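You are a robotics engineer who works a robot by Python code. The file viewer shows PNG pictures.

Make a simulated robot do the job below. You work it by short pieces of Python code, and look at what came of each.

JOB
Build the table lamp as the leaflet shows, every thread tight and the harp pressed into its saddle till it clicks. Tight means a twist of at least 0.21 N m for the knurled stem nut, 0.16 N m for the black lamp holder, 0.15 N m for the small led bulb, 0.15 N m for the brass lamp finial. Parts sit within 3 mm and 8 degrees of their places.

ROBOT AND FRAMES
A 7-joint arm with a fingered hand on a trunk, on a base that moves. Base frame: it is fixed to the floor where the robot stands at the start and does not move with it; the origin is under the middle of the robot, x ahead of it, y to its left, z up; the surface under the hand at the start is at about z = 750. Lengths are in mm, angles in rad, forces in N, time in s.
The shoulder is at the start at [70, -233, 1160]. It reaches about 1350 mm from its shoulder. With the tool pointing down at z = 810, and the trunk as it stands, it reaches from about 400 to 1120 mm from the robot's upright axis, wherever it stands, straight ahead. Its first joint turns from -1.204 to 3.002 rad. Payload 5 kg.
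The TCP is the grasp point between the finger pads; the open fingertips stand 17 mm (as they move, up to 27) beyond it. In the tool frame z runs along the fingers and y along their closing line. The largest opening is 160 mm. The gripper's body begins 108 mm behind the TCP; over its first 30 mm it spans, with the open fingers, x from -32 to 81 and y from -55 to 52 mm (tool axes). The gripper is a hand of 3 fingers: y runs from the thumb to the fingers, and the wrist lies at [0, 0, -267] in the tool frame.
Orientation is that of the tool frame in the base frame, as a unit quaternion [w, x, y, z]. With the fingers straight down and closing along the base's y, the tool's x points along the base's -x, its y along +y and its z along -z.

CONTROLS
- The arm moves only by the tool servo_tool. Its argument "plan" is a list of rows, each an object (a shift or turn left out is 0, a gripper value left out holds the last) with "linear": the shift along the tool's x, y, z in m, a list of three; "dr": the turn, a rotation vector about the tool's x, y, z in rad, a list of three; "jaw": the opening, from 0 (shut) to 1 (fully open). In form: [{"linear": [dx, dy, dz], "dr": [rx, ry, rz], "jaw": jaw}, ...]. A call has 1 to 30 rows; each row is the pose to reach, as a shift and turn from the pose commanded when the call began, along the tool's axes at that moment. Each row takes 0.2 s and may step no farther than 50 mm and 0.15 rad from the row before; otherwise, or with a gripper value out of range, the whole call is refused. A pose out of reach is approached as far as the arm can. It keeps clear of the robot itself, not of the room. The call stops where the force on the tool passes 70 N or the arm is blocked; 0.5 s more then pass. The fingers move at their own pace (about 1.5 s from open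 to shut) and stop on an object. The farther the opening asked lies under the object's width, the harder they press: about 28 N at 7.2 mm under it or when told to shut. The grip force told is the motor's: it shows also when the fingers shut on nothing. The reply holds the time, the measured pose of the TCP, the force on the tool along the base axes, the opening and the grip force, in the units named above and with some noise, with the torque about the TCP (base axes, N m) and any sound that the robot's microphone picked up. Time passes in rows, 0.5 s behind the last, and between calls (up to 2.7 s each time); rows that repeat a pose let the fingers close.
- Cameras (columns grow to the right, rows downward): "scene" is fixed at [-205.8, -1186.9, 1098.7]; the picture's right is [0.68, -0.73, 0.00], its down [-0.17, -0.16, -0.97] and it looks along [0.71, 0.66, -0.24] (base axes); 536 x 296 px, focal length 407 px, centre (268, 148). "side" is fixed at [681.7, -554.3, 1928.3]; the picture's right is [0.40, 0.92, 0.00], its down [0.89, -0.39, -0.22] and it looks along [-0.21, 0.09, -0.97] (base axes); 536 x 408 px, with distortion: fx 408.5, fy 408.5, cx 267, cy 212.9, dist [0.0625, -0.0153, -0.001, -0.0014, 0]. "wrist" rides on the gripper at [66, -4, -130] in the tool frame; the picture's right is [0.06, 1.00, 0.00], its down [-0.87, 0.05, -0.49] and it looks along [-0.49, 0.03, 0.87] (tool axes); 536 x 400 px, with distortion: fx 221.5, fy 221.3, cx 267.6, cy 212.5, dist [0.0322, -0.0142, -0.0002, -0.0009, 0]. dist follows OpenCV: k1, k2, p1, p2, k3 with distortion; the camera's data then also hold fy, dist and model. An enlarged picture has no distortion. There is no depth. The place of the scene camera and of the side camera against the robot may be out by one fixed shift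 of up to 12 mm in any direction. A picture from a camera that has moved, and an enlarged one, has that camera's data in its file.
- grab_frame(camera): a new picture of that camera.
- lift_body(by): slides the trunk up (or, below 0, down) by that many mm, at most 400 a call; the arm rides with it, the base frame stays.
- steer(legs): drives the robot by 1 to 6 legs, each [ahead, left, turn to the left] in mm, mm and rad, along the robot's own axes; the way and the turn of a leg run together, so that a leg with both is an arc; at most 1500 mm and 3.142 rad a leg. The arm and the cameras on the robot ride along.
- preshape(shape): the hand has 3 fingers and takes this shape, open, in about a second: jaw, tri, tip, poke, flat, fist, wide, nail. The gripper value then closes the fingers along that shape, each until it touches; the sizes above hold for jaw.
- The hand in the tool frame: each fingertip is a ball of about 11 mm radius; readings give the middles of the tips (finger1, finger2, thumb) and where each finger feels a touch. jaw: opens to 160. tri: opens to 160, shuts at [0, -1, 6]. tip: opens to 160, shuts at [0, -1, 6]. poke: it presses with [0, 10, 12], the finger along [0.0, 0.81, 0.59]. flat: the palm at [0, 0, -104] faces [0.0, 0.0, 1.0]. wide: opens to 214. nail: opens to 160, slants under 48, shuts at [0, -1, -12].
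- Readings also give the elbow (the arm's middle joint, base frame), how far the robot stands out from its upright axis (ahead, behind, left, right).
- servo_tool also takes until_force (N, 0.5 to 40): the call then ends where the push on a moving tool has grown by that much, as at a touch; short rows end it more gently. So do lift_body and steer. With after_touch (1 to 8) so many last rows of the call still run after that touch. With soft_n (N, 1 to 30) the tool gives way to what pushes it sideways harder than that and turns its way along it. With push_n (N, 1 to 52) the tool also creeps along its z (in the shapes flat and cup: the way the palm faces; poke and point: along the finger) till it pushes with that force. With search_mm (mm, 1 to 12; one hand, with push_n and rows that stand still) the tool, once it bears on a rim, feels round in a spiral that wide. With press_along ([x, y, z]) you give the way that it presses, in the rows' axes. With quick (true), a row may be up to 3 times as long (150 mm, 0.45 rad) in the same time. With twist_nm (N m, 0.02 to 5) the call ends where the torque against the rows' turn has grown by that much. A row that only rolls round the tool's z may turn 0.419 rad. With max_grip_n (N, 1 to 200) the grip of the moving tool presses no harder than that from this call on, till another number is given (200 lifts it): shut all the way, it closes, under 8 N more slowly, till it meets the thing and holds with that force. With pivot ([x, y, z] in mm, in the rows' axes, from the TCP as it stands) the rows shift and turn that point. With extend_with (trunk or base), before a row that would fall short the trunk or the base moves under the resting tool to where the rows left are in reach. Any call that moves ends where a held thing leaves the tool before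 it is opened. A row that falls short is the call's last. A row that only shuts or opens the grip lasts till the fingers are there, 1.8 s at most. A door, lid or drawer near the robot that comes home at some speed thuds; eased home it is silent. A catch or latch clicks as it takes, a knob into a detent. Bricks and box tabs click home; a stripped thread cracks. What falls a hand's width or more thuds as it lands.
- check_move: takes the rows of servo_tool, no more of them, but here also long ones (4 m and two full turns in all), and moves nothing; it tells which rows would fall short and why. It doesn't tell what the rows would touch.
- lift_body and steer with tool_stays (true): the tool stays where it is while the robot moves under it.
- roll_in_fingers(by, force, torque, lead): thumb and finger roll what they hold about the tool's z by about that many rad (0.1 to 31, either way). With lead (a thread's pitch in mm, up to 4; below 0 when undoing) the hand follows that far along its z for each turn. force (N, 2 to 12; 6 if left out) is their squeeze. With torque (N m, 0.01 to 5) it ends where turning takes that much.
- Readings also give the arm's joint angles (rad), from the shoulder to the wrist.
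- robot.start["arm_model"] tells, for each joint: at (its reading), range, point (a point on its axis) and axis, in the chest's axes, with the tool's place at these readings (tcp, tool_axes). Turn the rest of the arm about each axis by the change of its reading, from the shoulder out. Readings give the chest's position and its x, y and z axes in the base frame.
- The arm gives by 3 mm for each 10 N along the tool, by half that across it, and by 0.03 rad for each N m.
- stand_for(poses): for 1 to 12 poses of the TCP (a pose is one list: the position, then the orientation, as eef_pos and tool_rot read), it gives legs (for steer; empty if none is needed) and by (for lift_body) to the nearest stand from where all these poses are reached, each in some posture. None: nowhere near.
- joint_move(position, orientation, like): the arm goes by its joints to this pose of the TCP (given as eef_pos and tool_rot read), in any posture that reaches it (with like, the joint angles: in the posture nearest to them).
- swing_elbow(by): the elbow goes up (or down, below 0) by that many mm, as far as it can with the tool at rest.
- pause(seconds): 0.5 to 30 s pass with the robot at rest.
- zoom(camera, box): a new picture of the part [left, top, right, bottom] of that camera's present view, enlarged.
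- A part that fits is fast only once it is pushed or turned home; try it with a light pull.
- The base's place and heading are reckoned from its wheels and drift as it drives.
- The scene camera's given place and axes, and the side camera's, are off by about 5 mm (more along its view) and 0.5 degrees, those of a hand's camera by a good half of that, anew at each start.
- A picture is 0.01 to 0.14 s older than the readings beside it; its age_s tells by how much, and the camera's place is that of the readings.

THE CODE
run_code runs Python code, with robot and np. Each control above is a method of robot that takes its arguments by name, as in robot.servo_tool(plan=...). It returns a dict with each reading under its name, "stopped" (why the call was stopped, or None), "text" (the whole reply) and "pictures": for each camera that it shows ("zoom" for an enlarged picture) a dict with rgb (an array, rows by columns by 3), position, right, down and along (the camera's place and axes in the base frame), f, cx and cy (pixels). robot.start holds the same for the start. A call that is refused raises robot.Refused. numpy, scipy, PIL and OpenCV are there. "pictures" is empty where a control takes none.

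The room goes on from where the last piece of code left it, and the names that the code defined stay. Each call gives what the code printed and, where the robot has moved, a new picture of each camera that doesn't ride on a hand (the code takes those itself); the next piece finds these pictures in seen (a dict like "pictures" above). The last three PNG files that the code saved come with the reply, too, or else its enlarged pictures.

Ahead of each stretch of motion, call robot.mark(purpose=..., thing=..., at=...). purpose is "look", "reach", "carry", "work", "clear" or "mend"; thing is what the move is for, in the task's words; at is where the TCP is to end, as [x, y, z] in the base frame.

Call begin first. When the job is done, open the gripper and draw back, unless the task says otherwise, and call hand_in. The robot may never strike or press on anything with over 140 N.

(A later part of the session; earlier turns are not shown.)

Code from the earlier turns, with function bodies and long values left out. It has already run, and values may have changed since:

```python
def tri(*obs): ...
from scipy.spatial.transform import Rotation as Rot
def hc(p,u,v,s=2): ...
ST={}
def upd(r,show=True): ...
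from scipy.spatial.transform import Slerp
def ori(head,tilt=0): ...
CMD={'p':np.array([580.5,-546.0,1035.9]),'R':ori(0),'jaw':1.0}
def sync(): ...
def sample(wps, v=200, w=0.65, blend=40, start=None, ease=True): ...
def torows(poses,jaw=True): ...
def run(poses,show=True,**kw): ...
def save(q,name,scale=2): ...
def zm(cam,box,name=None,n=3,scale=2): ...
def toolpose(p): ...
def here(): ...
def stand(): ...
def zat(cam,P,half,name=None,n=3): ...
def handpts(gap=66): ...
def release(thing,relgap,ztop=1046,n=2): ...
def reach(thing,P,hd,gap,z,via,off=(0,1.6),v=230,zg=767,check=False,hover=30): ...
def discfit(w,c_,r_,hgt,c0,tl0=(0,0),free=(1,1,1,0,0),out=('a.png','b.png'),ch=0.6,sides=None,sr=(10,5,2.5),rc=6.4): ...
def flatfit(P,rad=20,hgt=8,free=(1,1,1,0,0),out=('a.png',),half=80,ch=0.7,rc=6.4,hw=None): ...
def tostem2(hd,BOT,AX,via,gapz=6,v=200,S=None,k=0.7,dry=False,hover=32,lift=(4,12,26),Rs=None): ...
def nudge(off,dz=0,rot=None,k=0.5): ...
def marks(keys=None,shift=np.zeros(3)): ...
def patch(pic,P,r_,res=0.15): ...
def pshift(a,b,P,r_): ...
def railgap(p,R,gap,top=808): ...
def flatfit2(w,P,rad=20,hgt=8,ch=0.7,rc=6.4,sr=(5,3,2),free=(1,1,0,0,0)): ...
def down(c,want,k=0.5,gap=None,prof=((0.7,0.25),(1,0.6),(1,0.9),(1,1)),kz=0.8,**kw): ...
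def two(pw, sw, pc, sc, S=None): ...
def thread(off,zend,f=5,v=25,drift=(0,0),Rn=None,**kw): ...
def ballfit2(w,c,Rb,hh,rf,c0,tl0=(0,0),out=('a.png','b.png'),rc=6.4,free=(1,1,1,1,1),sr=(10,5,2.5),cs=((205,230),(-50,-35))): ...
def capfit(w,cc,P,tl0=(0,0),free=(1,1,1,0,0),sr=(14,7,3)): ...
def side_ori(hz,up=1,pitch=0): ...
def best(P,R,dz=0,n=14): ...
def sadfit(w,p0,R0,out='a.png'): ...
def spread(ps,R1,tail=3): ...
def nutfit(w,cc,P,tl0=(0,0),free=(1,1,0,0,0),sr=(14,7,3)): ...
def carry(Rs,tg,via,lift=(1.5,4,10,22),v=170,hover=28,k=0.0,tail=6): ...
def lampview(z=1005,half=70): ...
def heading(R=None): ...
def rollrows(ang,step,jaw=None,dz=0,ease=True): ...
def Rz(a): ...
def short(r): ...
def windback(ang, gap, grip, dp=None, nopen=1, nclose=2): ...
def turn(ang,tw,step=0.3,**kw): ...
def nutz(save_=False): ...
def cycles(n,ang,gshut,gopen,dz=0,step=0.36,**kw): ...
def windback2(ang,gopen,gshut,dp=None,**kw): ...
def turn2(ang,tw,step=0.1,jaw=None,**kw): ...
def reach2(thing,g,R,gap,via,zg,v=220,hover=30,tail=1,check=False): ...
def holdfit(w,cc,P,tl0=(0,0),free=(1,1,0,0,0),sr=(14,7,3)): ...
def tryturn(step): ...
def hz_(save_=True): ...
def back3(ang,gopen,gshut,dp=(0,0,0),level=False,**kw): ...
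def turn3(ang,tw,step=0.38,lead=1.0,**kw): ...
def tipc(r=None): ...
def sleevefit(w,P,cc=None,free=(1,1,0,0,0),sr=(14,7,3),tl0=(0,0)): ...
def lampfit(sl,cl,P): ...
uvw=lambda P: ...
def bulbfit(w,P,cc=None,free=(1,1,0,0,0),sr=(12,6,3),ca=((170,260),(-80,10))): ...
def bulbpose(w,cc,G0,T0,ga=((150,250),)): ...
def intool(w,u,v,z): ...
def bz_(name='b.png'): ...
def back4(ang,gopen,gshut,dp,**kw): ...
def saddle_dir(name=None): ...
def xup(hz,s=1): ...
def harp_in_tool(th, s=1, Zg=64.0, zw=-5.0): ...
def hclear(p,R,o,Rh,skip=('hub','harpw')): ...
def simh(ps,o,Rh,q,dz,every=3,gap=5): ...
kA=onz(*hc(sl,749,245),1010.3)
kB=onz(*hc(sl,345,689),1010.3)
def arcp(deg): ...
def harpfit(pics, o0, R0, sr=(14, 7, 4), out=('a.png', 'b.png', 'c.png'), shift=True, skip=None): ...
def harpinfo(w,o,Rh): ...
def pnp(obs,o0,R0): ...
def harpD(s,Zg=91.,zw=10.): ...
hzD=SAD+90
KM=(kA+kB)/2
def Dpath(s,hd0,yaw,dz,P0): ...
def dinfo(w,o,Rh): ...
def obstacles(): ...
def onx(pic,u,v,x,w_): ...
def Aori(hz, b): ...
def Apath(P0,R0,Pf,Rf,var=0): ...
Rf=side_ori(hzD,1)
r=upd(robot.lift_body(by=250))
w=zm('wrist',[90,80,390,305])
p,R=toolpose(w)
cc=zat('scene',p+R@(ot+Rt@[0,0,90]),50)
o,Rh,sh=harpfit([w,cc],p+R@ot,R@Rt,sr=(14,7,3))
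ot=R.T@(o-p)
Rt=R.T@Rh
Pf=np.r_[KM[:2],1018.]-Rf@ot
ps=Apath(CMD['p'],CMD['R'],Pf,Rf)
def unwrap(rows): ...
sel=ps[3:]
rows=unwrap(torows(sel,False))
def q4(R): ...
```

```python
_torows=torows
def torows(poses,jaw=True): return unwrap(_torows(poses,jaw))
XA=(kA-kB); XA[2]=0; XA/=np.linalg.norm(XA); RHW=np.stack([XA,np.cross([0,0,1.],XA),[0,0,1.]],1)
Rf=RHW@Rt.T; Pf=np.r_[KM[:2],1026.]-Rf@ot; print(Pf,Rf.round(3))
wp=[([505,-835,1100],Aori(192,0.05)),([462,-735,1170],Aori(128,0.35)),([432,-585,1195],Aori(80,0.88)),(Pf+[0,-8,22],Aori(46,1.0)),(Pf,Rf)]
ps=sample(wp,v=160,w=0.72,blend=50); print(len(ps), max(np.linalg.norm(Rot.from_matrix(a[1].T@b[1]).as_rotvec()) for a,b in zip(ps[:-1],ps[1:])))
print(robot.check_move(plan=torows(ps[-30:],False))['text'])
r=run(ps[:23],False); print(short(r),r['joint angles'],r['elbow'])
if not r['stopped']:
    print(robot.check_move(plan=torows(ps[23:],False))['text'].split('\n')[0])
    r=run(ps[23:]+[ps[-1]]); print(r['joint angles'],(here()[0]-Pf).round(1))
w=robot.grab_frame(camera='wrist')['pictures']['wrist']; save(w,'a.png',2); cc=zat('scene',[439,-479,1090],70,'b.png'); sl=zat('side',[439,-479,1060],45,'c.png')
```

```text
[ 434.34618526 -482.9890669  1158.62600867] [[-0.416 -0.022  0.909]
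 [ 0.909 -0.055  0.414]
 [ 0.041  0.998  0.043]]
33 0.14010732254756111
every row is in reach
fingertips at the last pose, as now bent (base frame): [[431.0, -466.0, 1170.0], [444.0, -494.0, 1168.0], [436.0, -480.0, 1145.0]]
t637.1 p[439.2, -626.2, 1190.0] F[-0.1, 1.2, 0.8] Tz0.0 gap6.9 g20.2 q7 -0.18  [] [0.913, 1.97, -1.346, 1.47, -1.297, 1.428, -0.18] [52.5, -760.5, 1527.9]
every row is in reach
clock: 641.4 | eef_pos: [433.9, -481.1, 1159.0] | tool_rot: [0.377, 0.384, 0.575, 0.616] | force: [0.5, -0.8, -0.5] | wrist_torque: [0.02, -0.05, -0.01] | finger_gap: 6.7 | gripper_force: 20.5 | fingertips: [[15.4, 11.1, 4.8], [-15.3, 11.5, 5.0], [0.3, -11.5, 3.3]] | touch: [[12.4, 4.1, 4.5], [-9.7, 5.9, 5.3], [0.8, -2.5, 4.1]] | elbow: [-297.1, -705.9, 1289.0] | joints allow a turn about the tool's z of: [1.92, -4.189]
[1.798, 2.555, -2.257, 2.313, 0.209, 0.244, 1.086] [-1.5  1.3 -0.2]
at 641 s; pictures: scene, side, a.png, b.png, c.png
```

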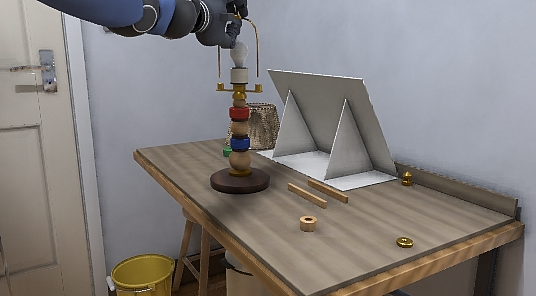

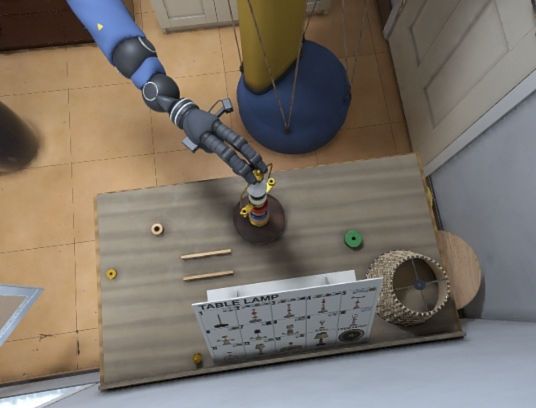

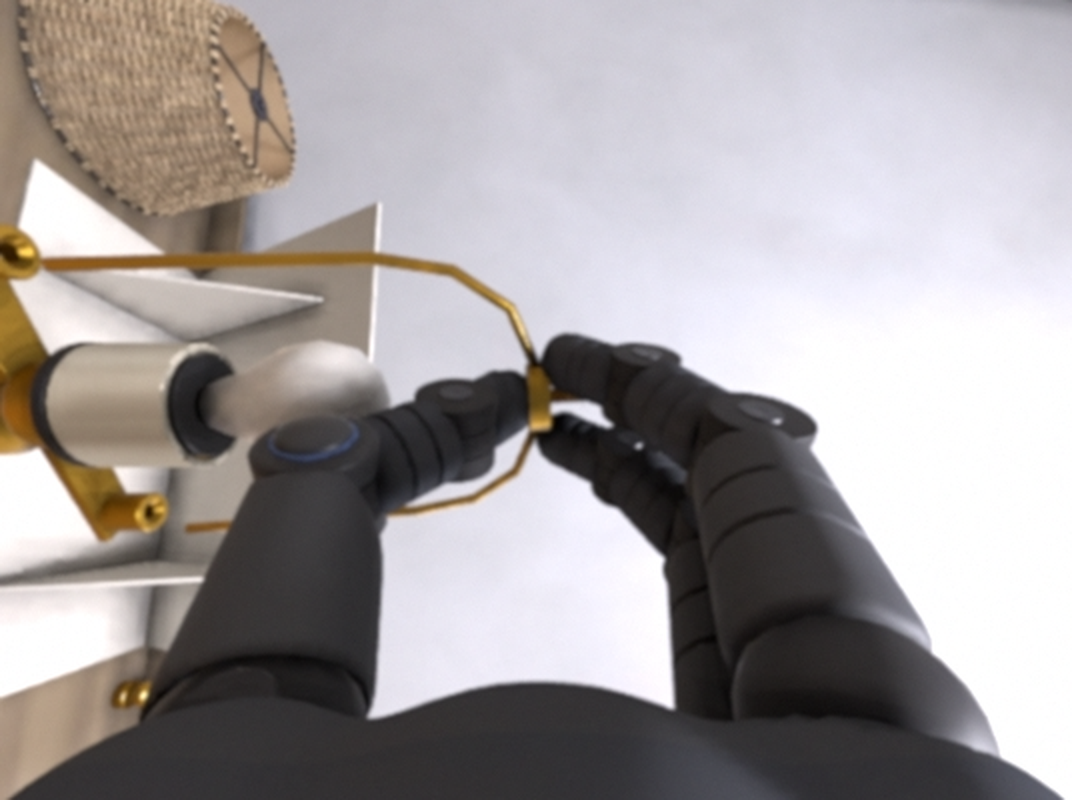

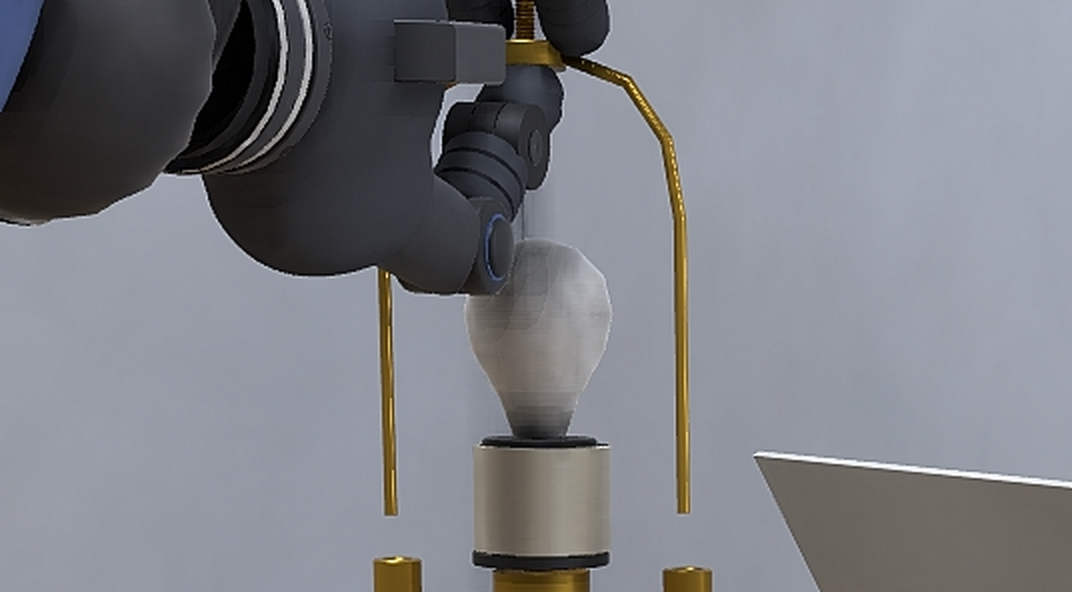

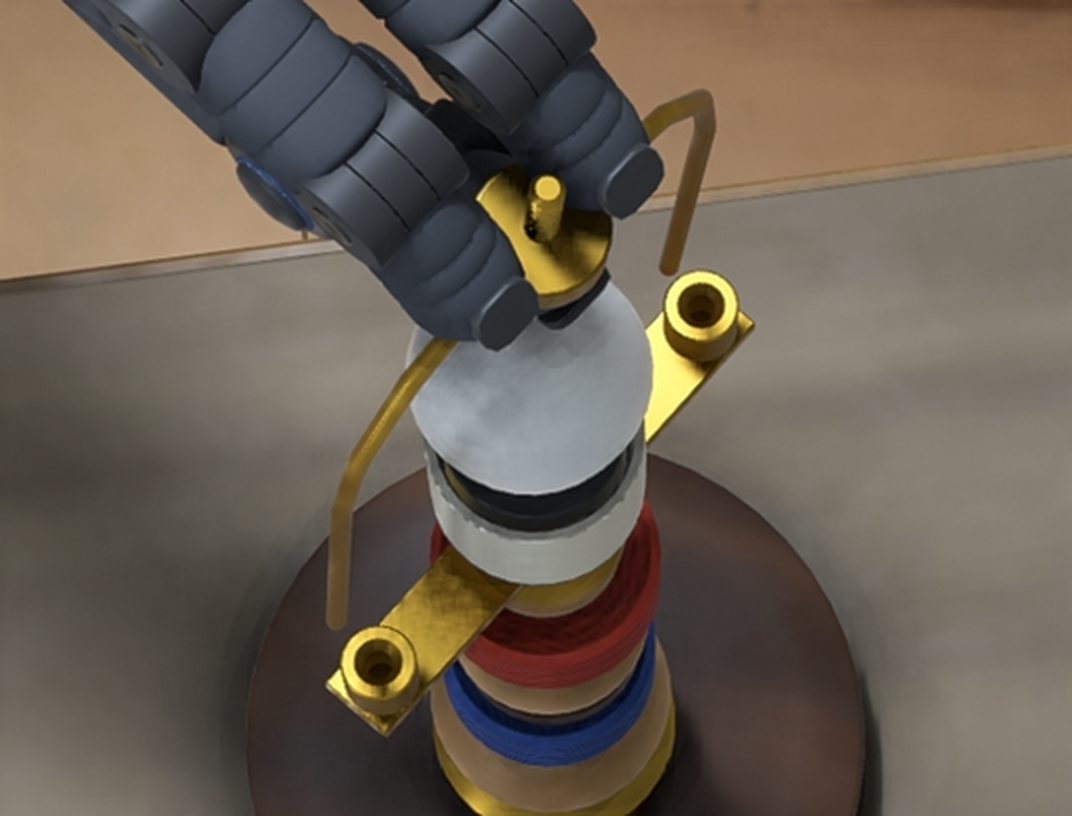

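```python
c2=zat('scene',[439,-479,1022],26,'a.png'); s2=zat('side',[439,-479,1030],32,'b.png')
w=zm('wrist',[0,90,330,337]); p,R=toolpose(w); o,Rh,sh=harpfit([cc,sl,w],p+R@ot,R@Rt,sr=(14,7,3),out=('c.png',)); print(o.round(1),Rh.round(3))
```

```text
n [67, 67, 61] res 0.06 shift [ 0.4 -0.9  0.1 -1.4 -1.6 -0.2]
[ 433.2 -483.3 1025.8] [[-0.425 -0.904  0.04 ]
 [ 0.904 -0.423  0.058]
 [-0.035  0.061  0.997]]
at 641 s; pictures: a.png, b.png, c.png
```

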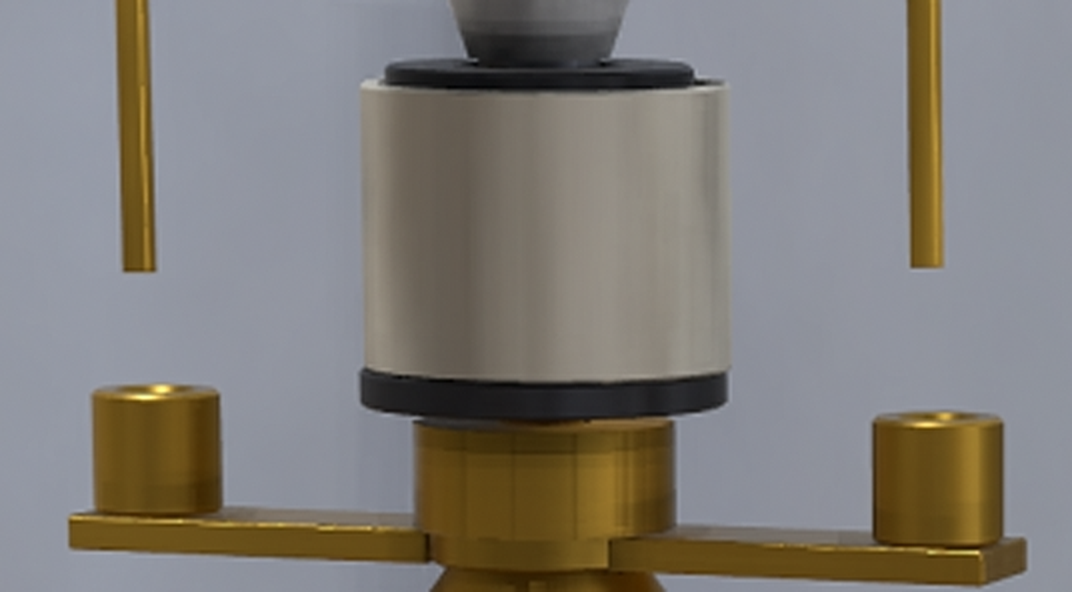

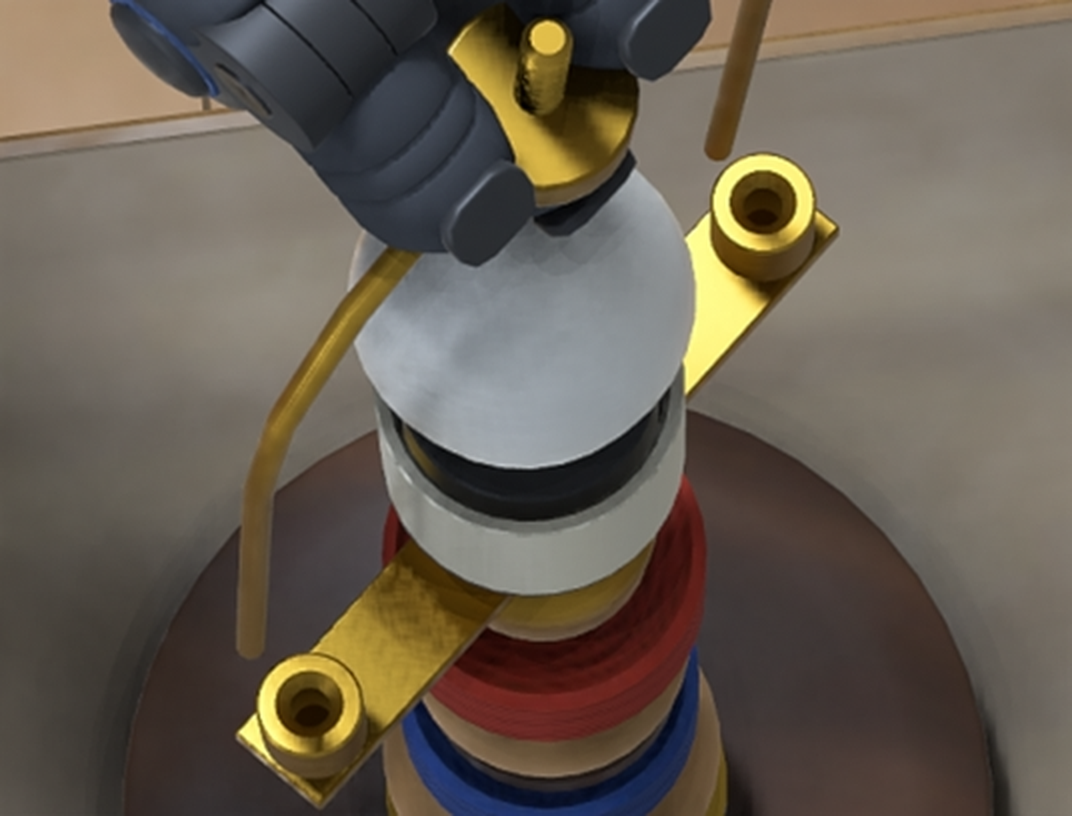

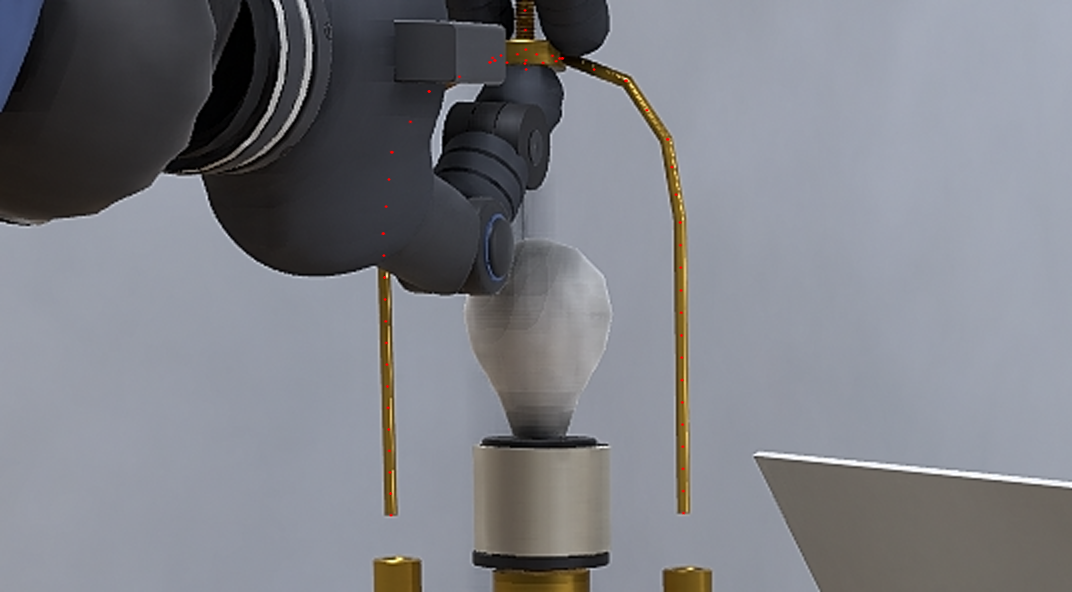

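```python
wf=robot.grab_frame(camera='wrist')['pictures']['wrist']; p,R=here()
for x in(13,15,17): print(x,onx(wf,313,437,x,wf).round(1),onx(cc,497,248,-x,wf).round(1),onx(sl,267,192,-x,wf).round(1))
for x in(11.5,12.5,13.5): print(x,onx(wf,457,393,x,wf).round(1),onx(cc,535,147,-x,wf).round(1))
# in-hand pose from the hand camera alone
p,R=toolpose(w); ow,Rw,_=harpfit([w,cc,sl],o+sh[3:],Rh,sr=(5,3),out=()); ot=R.T@(ow-p); Rt=R.T@Rw; hub_t=ot+Rt@[0,0,133]; print(hub_t.round(1),Rt.round(3))
TH=np.array([[-11.0,3.2,11.3],[-25.3,-18,11.8],[-52.5,-49,12.5]])
def thumbgap(b,phi,depth):
    H=1010.3-depth+133*np.cos(b/133); ph=np.radians(phi); best_=99
    for A,B in zip(TH[:-1],TH[1:]):
        for t in np.linspace(0,1,21):
            y,z,r_=A+(B-A)*t; dy=y-hub_t[1]; dz=z-hub_t[2]
            up=dy*np.cos(ph)-dz*np.sin(ph); fw=dy*np.sin(ph)+dz*np.cos(ph)-b
            best_=min(best_,np.hypot(fw,H+up-1084.3)-23-r_)
    return best_
for phi in(-6,-2,2,6,10):
    print(phi,[(b,round(max(d for d in np.arange(-10,20,0.1) if thumbgap(b,phi,d)>0),1)) for b in(-8,-4,0,3,6,9)])
```

```text
13 [ 13.  -54.2 -44.8] [-13.  -52.1 -49.2] [-13.  -54.  -48.8]
15 [ 15.  -52.5 -48. ] [-15.  -51.9 -53.8] [-15.  -41.7 -44.8]
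17 [ 17.  -50.8 -51.1] [-17.  -51.7 -58.4] [-17.  -29.3 -40.7]
11.5 [ 11.5 -25.  -13. ] [-11.5 -24.8 -18.7]
12.5 [ 12.5 -24.6 -15.1] [-12.5 -24.7 -21.1]
13.5 [ 13.5 -24.3 -17.1] [-13.5 -24.7 -23.5]
n [61, 67, 67] res 0.05 shift [1.4 1.6 0.2 1.7 0.8 0. ]
[ 2.4 -0.1  6.6] [[ 0.997 -0.002  0.075]
 [-0.074  0.104  0.992]
 [-0.01  -0.995  0.103]]
-6 [(-8, np.float64(-5.7)), (-4, np.float64(-1.1)), (0, np.float64(3.5)), (3, np.float64(6.7)), (6, np.float64(9.3)), (9, np.float64(11.7))]
-2 [(-8, np.float64(-0.6)), (-4, np.float64(3.4)), (0, np.float64(7.2)), (3, np.float64(9.4)), (6, np.float64(11.6)), (9, np.float64(13.7))]
2 [(-8, np.float64(3.5)), (-4, np.float64(7.0)), (0, np.float64(9.7)), (3, np.float64(11.6)), (6, np.float64(13.4)), (9, np.float64(15.2))]
6 [(-8, np.float64(7.0)), (-4, np.float64(9.4)), (0, np.float64(11.7)), (3, np.float64(13.3)), (6, np.float64(14.9)), (9, np.float64(16.4))]
10 [(-8, np.float64(9.4)), (-4, np.float64(11.4)), (0, np.float64(13.4)), (3, np.float64(14.7)), (6, np.float64(16.0)), (9, np.float64(17.3))]
at 641 s; pictures: none, as the robot has not moved
```

```python
def T2(a,b): P,res=tri(hc(c2,*a),hc(s2,*b)); return P
tA=T2((140,271),(718,148)); tB=T2((927,267),(250,645)); sA=T2((155,390),(763,201)); sB=T2((938,417),(310,703))
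print(tA.round(1),tB.round(1),sA.round(1),sB.round(1),np.linalg.norm(tA-tB),np.linalg.norm(sA-sB))
SM=(sA+sB)/2; XA=sA-sB; XA[2]=0; XA/=np.linalg.norm(XA); dD=np.cross(XA,[0,0,1.]); print(dD)
def harp_move(o_now,R_now,lean,dz,k=0.4):
    Zt=np.array([0,0,np.cos(np.radians(lean))])-dD*np.sin(np.radians(lean)); Rt_=np.stack([XA,np.cross(Zt,XA),Zt],1)
    Q=Rt_@R_now.T; pm,_=here(); pn=SM+[0,0,dz]+Q@(pm-o_now); e=pm-CMD['p']
    print('turn',np.degrees(Rot.from_matrix(Q).as_rotvec()).round(1),'shift',(pn-pm).round(1),'e',e.round(1))
    return pn-e*(1-k),Q@CMD['R']
pn,Rn=harp_move((tA+tB)/2,Rh,3.0,3.5)
sl_=Slerp([0,1],Rot.from_matrix([CMD['R'],Rn])); p0=CMD['p'].copy(); d=pn-p0
ps=[(p0+d*[a,a,b],sl_(a).as_matrix(),0.) for a,b in((0.15,0.05),(0.4,0.2),(0.68,0.45),(0.9,0.72),(1,0.93),(1,1))]
print(robot.check_move(plan=torows(ps,False))['text'].split('\n')[0])
r=run(ps,until_force=3); print(r['joint angles'],r.get('touch'))
c2=zat('scene',[439,-479,1022],26,'a.png'); s2=zat('side',[439,-479,1030],32,'b.png'); cc=zat('scene',[439,-479,1090],70,'c.png'); sl=zat('side',[439,-479,1060],45)
```

```text
[ 412.7 -440.5 1023.9] [ 453.5 -527.3 1027.2] [ 418.3 -435.9 1009.8] [ 460.1 -522.3 1009.9] 95.95199180169283 95.9353424941187
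[ 0.90004211  0.43580293 -0.        ]
turn [ 4.6 -5.   0.8] shift [ -5.5  -6.  -13. ] e [-1.5  1.3 -0.2]
every row is in reach
clock: 643.1 | eef_pos: [428.2, -488.6, 1143.0] | tool_rot: [0.384, 0.37, 0.537, 0.654] | force: [0.3, -0.3, -0.1] | wrist_torque: [0.0, 0.01, -0.01] | finger_gap: 6.7 | gripper_force: 20.0 | fingertips: [[15.4, 11.1, 4.8], [-15.3, 11.5, 5.0], [0.3, -11.5, 3.3]] | touch: [[12.9, 4.3, 5.5], [-10.5, 4.3, 4.7], [0.5, -2.0, 3.6]] | elbow: [-258.6, -730.8, 1313.6] | joints allow a turn about the tool's z of: [1.92, -4.189]
[1.738, 2.466, -2.405, 2.251, 0.494, 0.349, 1.114] [[12.9, 4.3, 5.5], [-10.5, 4.3, 4.7], [0.5, -2.0, 3.6]]
at 643 s; pictures: scene, side, a.png, b.png, c.png
```

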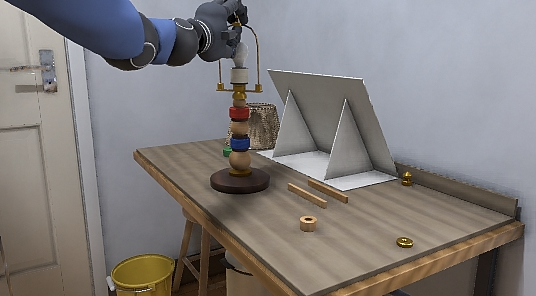

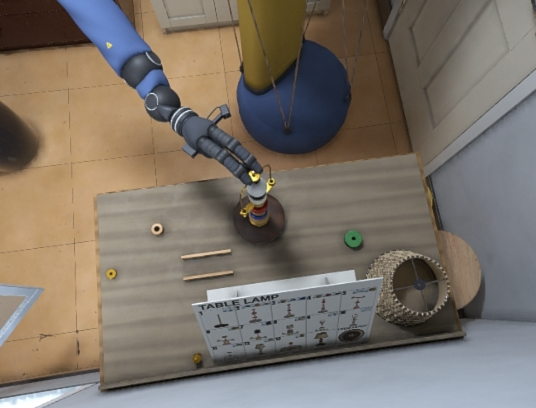

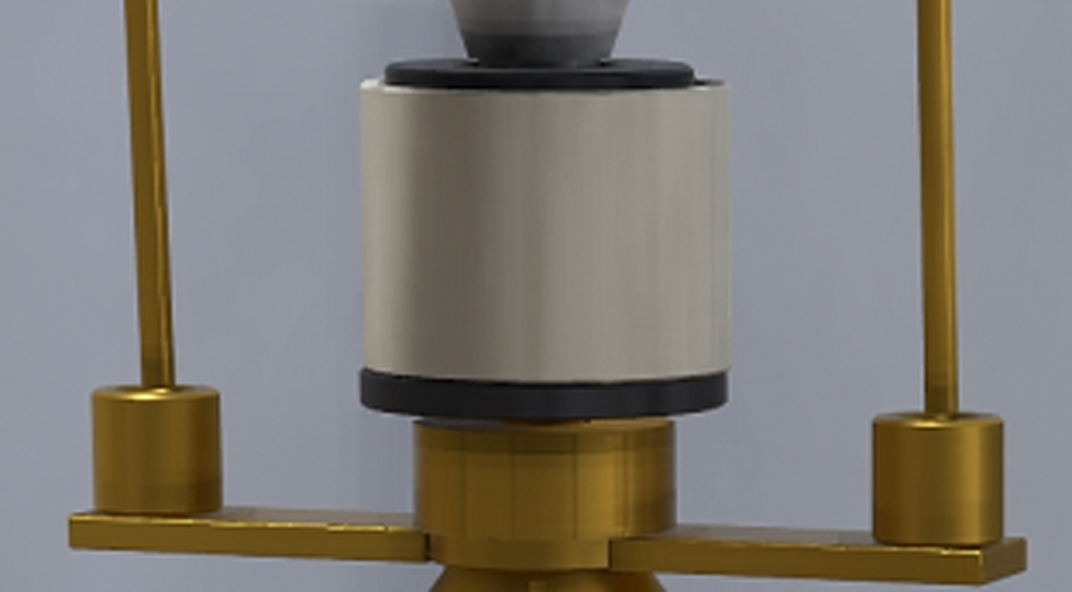

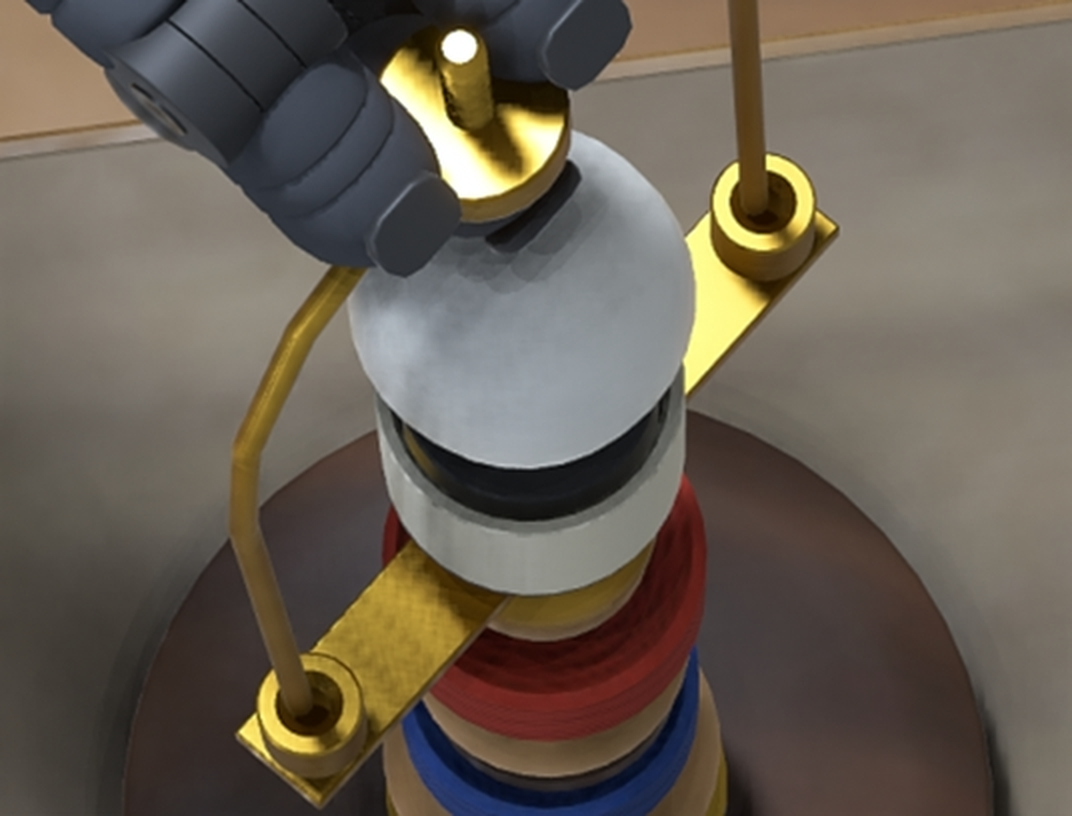

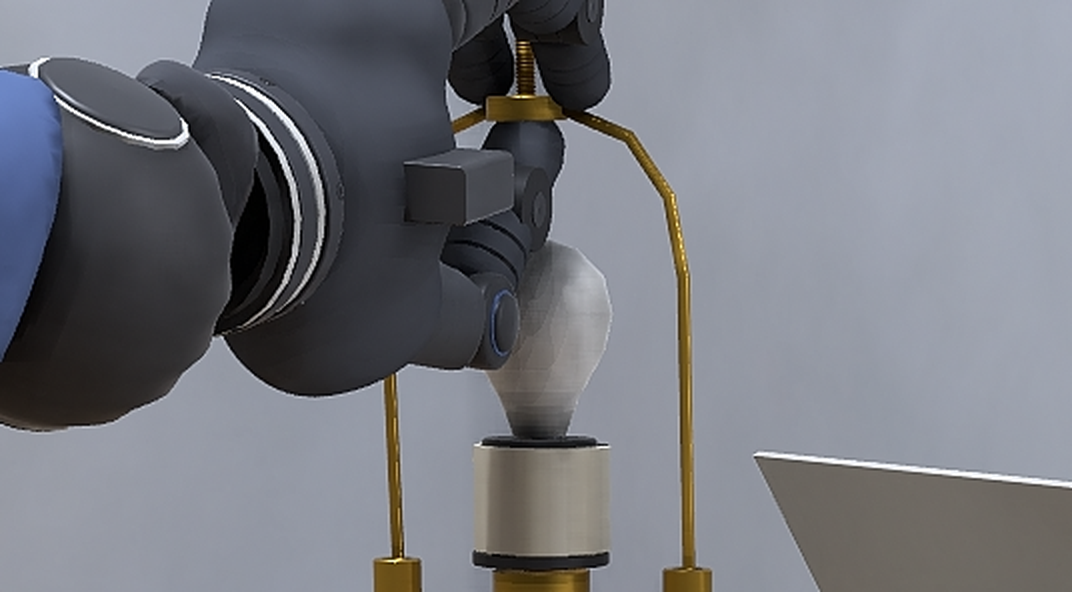

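```python
def hstate(o0,R0,names=()):
    global cc,sl,w
    o_,R_,sh_=harpfit([cc,sl],o0,R0,sr=(10,5,3),out=names); o_=o_+sh_/2
    pm,Rm=here(); d=o_-SM; lean=np.degrees(-R_[:,2]@dD); side=np.degrees(R_[:,2]@XA); phi=np.degrees(-Rm[2,2])
    print('tips fwd %.1f side %.1f depth %.1f | lean back %.1f side %.1f | hand pitch %.1f'%(d@dD,d@XA,-d[2],lean,side,phi),'hub back %.1f'%(-(d+133*R_[:,2])@dD),'thumb gap %.1f'%thumbgap(-(d+133*R_[:,2])@dD,phi,-d[2]+0.4)); return o_,R_
p,R=here(); o,Rh=hstate(p+R@ot+sh[3:]*0,R@Rt,('a.png','b.png'))
```

```text
n [65, 69] res 0.05 shift [-0.  -0.8 -0.6]
tips fwd -0.6 side -0.7 depth -0.6 | lean back 2.7 side 0.3 | hand pitch -8.6 hub back 6.8 thumb gap 5.6
at 643 s; pictures: a.png, b.png
```

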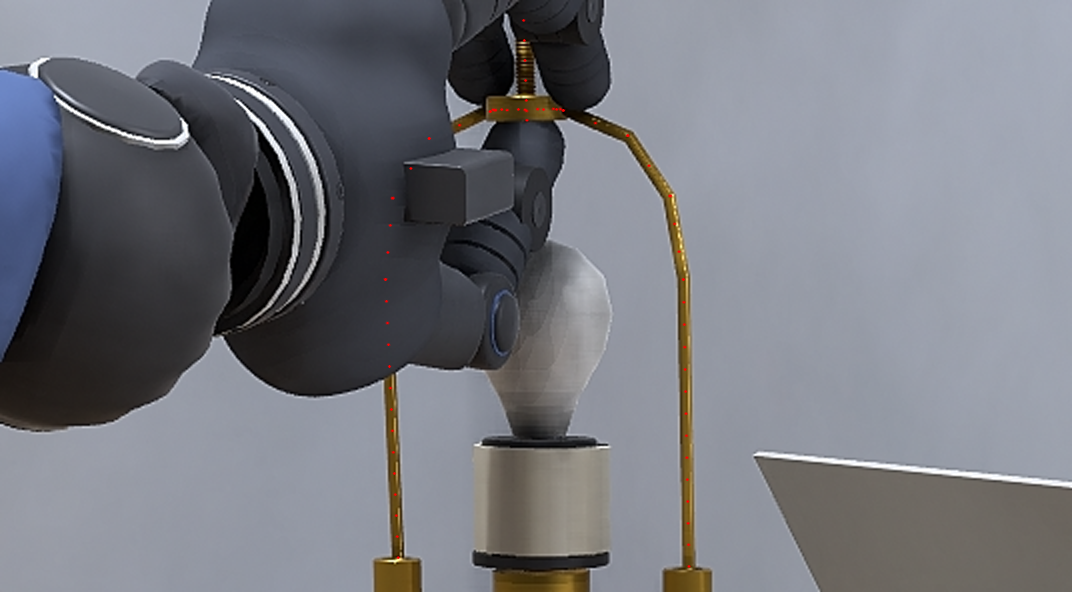

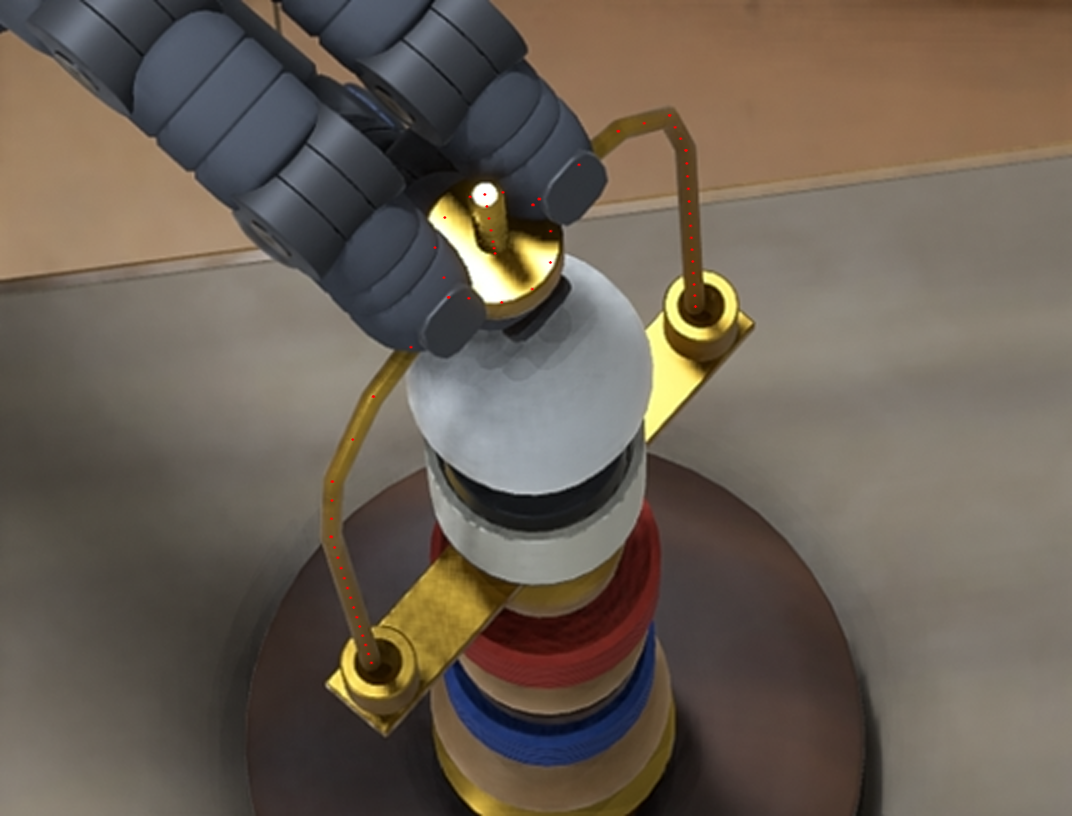

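```python
robot.mark(purpose='work',thing='harp',at=[429.,-488.,1132.])
p0=CMD['p'].copy(); R=CMD['R']; print((here()[0]-p0).round(1)); d=dD*0.4+XA*0.6
r=run([(p0+d*min(1,z/2)+[0,0,-z],R,0.) for z in(1,2.3,3.6,4.7,5.3)],until_force=3); print(r.get('touch'),r.get('heard'))
cc=zat('scene',[439,-479,1090],70); sl=zat('side',[439,-479,1060],45); o,Rh=hstate(o+[0,0,-5],Rh,('a.png','b.png'))
```

```text
[-0.4  0.1 -3. ]
clock: 644.5 | eef_pos: [428.6, -485.9, 1139.4] | tool_rot: [0.384, 0.37, 0.537, 0.654] | force: [-0.5, 0.4, -0.2] | wrist_torque: [-0.07, 0.01, 0.04] | finger_gap: 6.7 | gripper_force: 19.5 | fingertips: [[15.4, 11.1, 4.8], [-15.3, 11.5, 5.0], [0.3, -11.5, 3.3]] | touch: [[12.9, 4.1, 5.5], [-9.6, 4.4, 5.2], [1.2, -2.5, 4.1]] | elbow: [-226.0, -746.0, 1347.5] | joints allow a turn about the tool's z of: [1.92, -4.189]
[[12.9, 4.1, 5.5], [-9.6, 4.4, 5.2], [1.2, -2.5, 4.1]] None
n [63, 63] res 0.05 shift [ 0.  -0.3 -0.9]
tips fwd -0.9 side -0.0 depth 3.6 | lean back 2.5 side 0.5 | hand pitch -8.7 hub back 6.8 thumb gap 2.9
at 644 s; pictures: scene, side, a.png, b.png
```

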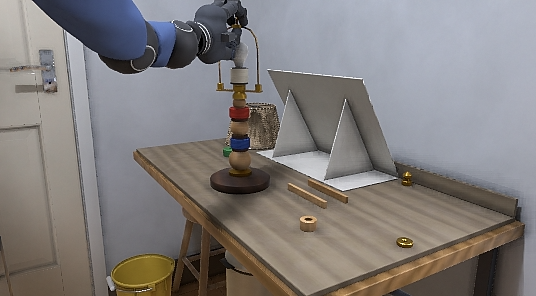

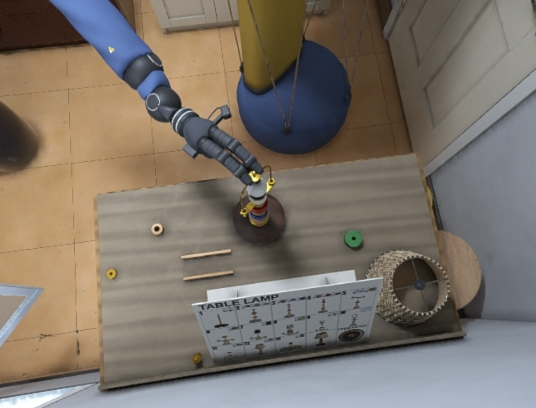

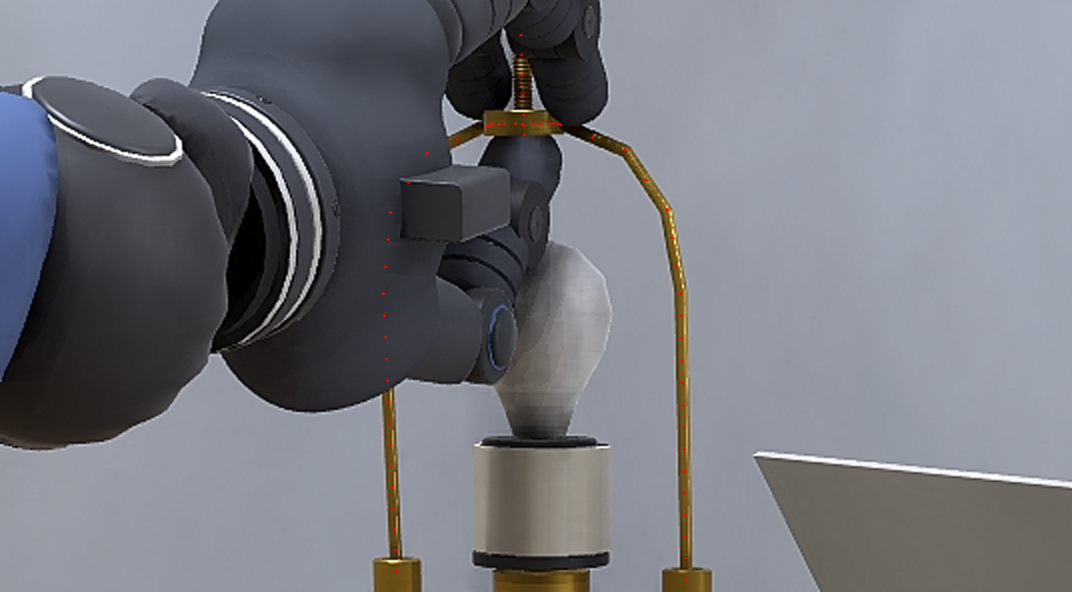

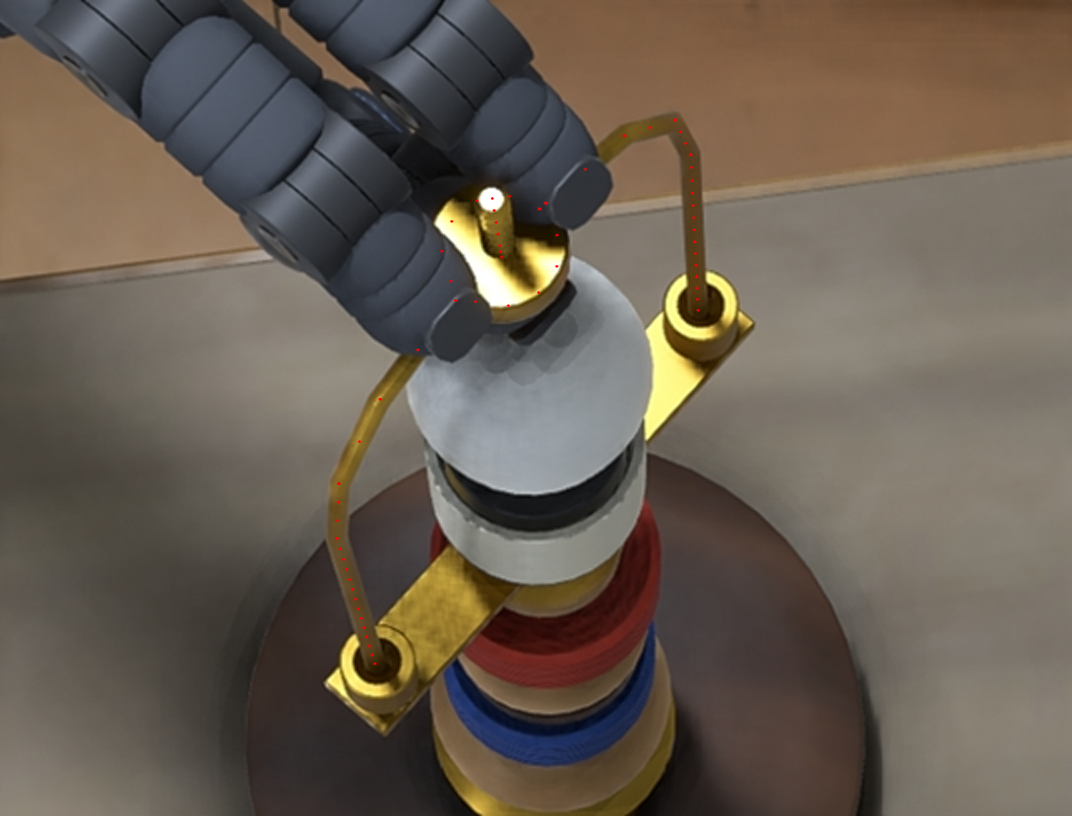

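```python
p0=CMD['p'].copy(); R=CMD['R']; print((here()[0]-p0).round(1)); Hc=p0+R@hub_t; ps=[]
for z,a in((1.2,0.3),(2.4,1.5),(3.6,3.3),(4.8,5.3),(5.8,7.3),(6.5,8.6),(6.8,9)):
    Q=Rot.from_rotvec(XA*np.radians(a)).as_matrix(); ps.append((Hc+Q@(p0-Hc)+[0,0,-z],Q@R,0.))
print(robot.check_move(plan=torows(ps,False))['text'].split('\n')[0])
r=run(ps,until_force=3.5); print(r.get('touch'),r.get('heard'))
cc=zat('scene',[439,-479,1090],70); sl=zat('side',[439,-479,1060],45); o,Rh=hstate(o+[0,0,-4],Rh,('a.png','b.png'))
```

```text
[-1.4  1.1 -1.7]
every row is in reach
clock: 646.4 | eef_pos: [428.2, -486.8, 1131.7] | tool_rot: [0.357, 0.4, 0.585, 0.609] | force: [0.3, -0.2, 1.6] | wrist_torque: [0.13, -0.08, 0.01] | finger_gap: 6.4 | gripper_force: 19.8 | fingertips: [[15.4, 11.1, 4.8], [-15.3, 11.5, 5.0], [0.3, -11.5, 3.3]] | touch: [[13.3, 3.3, 6.4], [-11.0, 5.2, 5.9], [0.4, -3.7, 3.4]] | elbow: [-222.6, -756.9, 1400.3] | joints allow a turn about the tool's z of: [1.745, -4.189]
[[13.3, 3.3, 6.4], [-11.0, 5.2, 5.9], [0.4, -3.7, 3.4]] None
n [64, 61] res 0.06 shift [ 0.1 -0.4 -0.3]
tips fwd -1.1 side 0.0 depth 10.3 | lean back 2.5 side 0.6 | hand pitch 0.3 hub back 6.9 thumb gap 2.2
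at 646 s; pictures: scene, side, a.png, b.png
```

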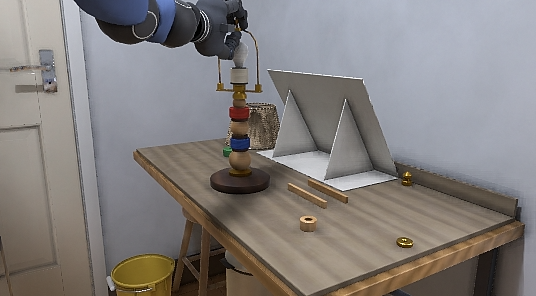

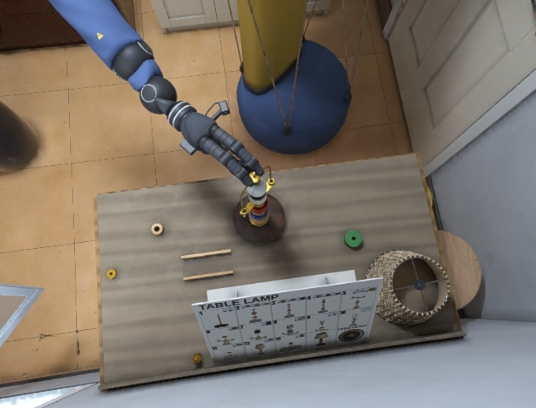

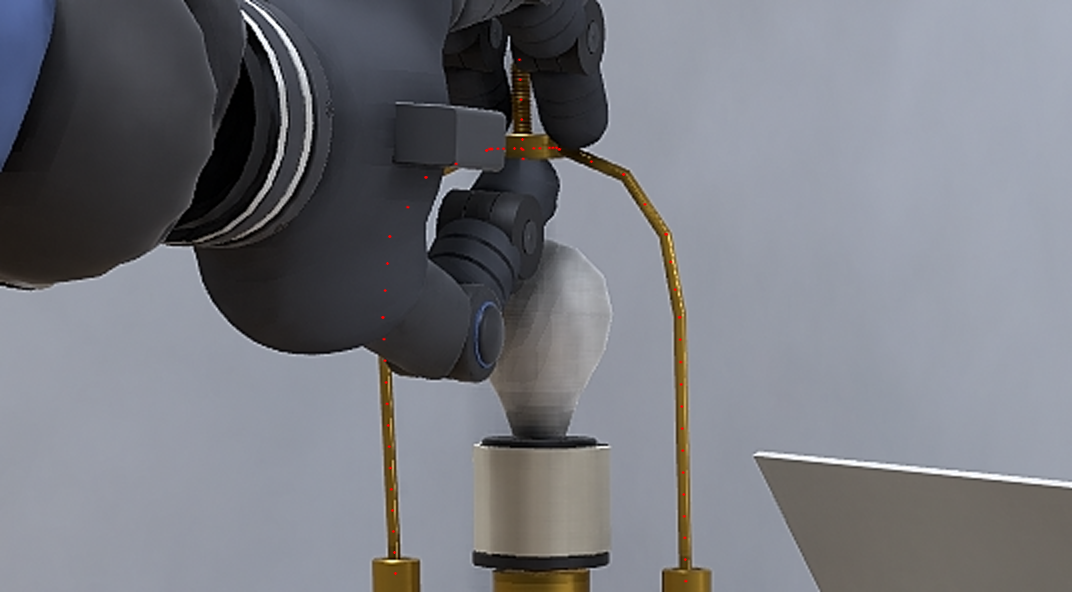

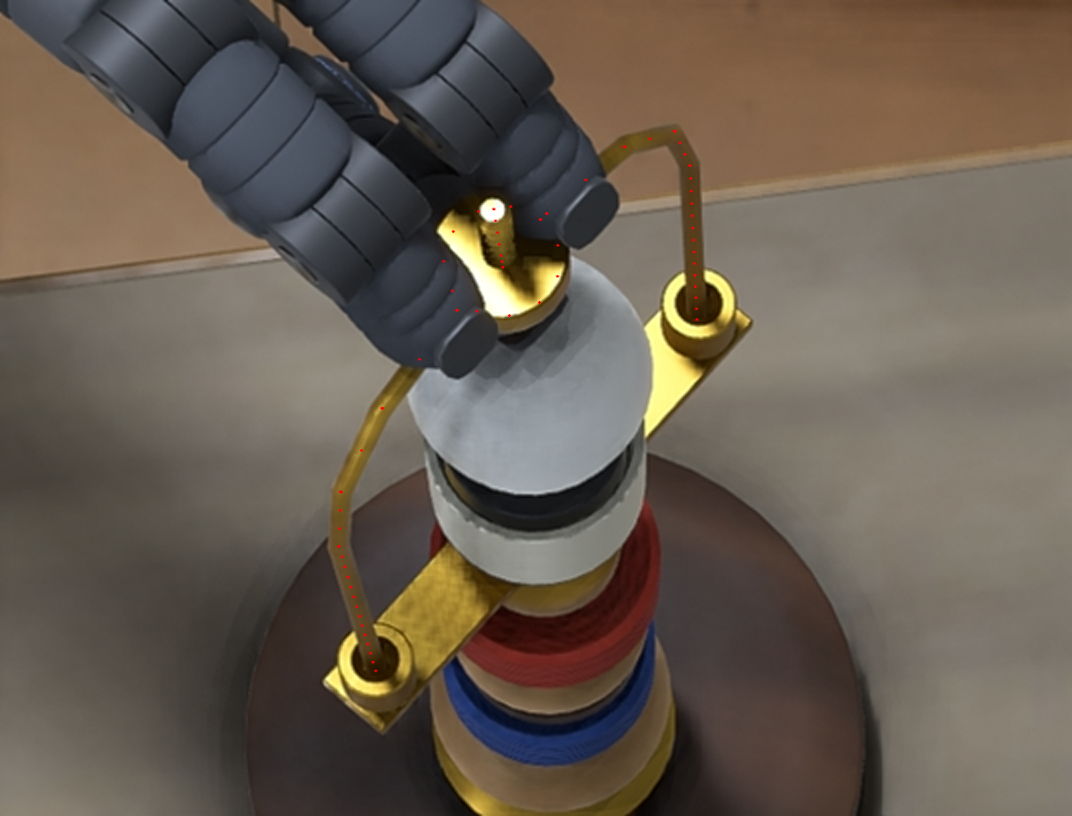

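```python
p0=CMD['p'].copy(); R=CMD['R']; print((here()[0]-p0).round(1))
robot.mark(purpose='clear',thing='harp',at=[float(a) for a in p0-dD*48+[0,0,4]])
ps=[(p0-dD*b+[0,0,z],R,j_/160) for b,z,j_ in((1.5,0.6,13),(3.5,0.8,14),(7,0.3,15),(13,-0.8,17),(22,-1.5,21),(35,-1,27),(48,4,33))]
print(robot.check_move(plan=torows(ps,False))['text'].split('\n')[0])
r=run(ps); print(r.get('touch'),r.get('heard'))
cc=zat('scene',[439,-479,1090],70); sl=zat('side',[439,-479,1060],45); o,Rh=hstate(o,Rh,('a.png','b.png'))
```

```text
[-1.1  0.9 -2.4]
every row is in reach
clock: 648.2 | eef_pos: [385.2, -506.9, 1138.1] | tool_rot: [0.357, 0.402, 0.585, 0.607] | force: [-0.2, 0.3, -0.8] | wrist_torque: [0.02, 0.05, 0.0] | finger_gap: 33.3 | gripper_force: 0.1 | fingertips: [[14.3, 27.0, 6.1], [-15.6, 26.7, 5.8], [0.1, -27.0, 4.6]] | elbow: [-220.0, -750.3, 1463.8] | joints allow a turn about the tool's z of: [1.745, -4.189]
None None
n [67, 65] res 0.04 shift [-0.2 -1.2  0. ]
tips fwd -0.4 side 0.3 depth 10.0 | lean back 0.0 side 0.2 | hand pitch 0.4 hub back 0.4 thumb gap -1.0
at 648 s; pictures: scene, side, a.png, b.png
```

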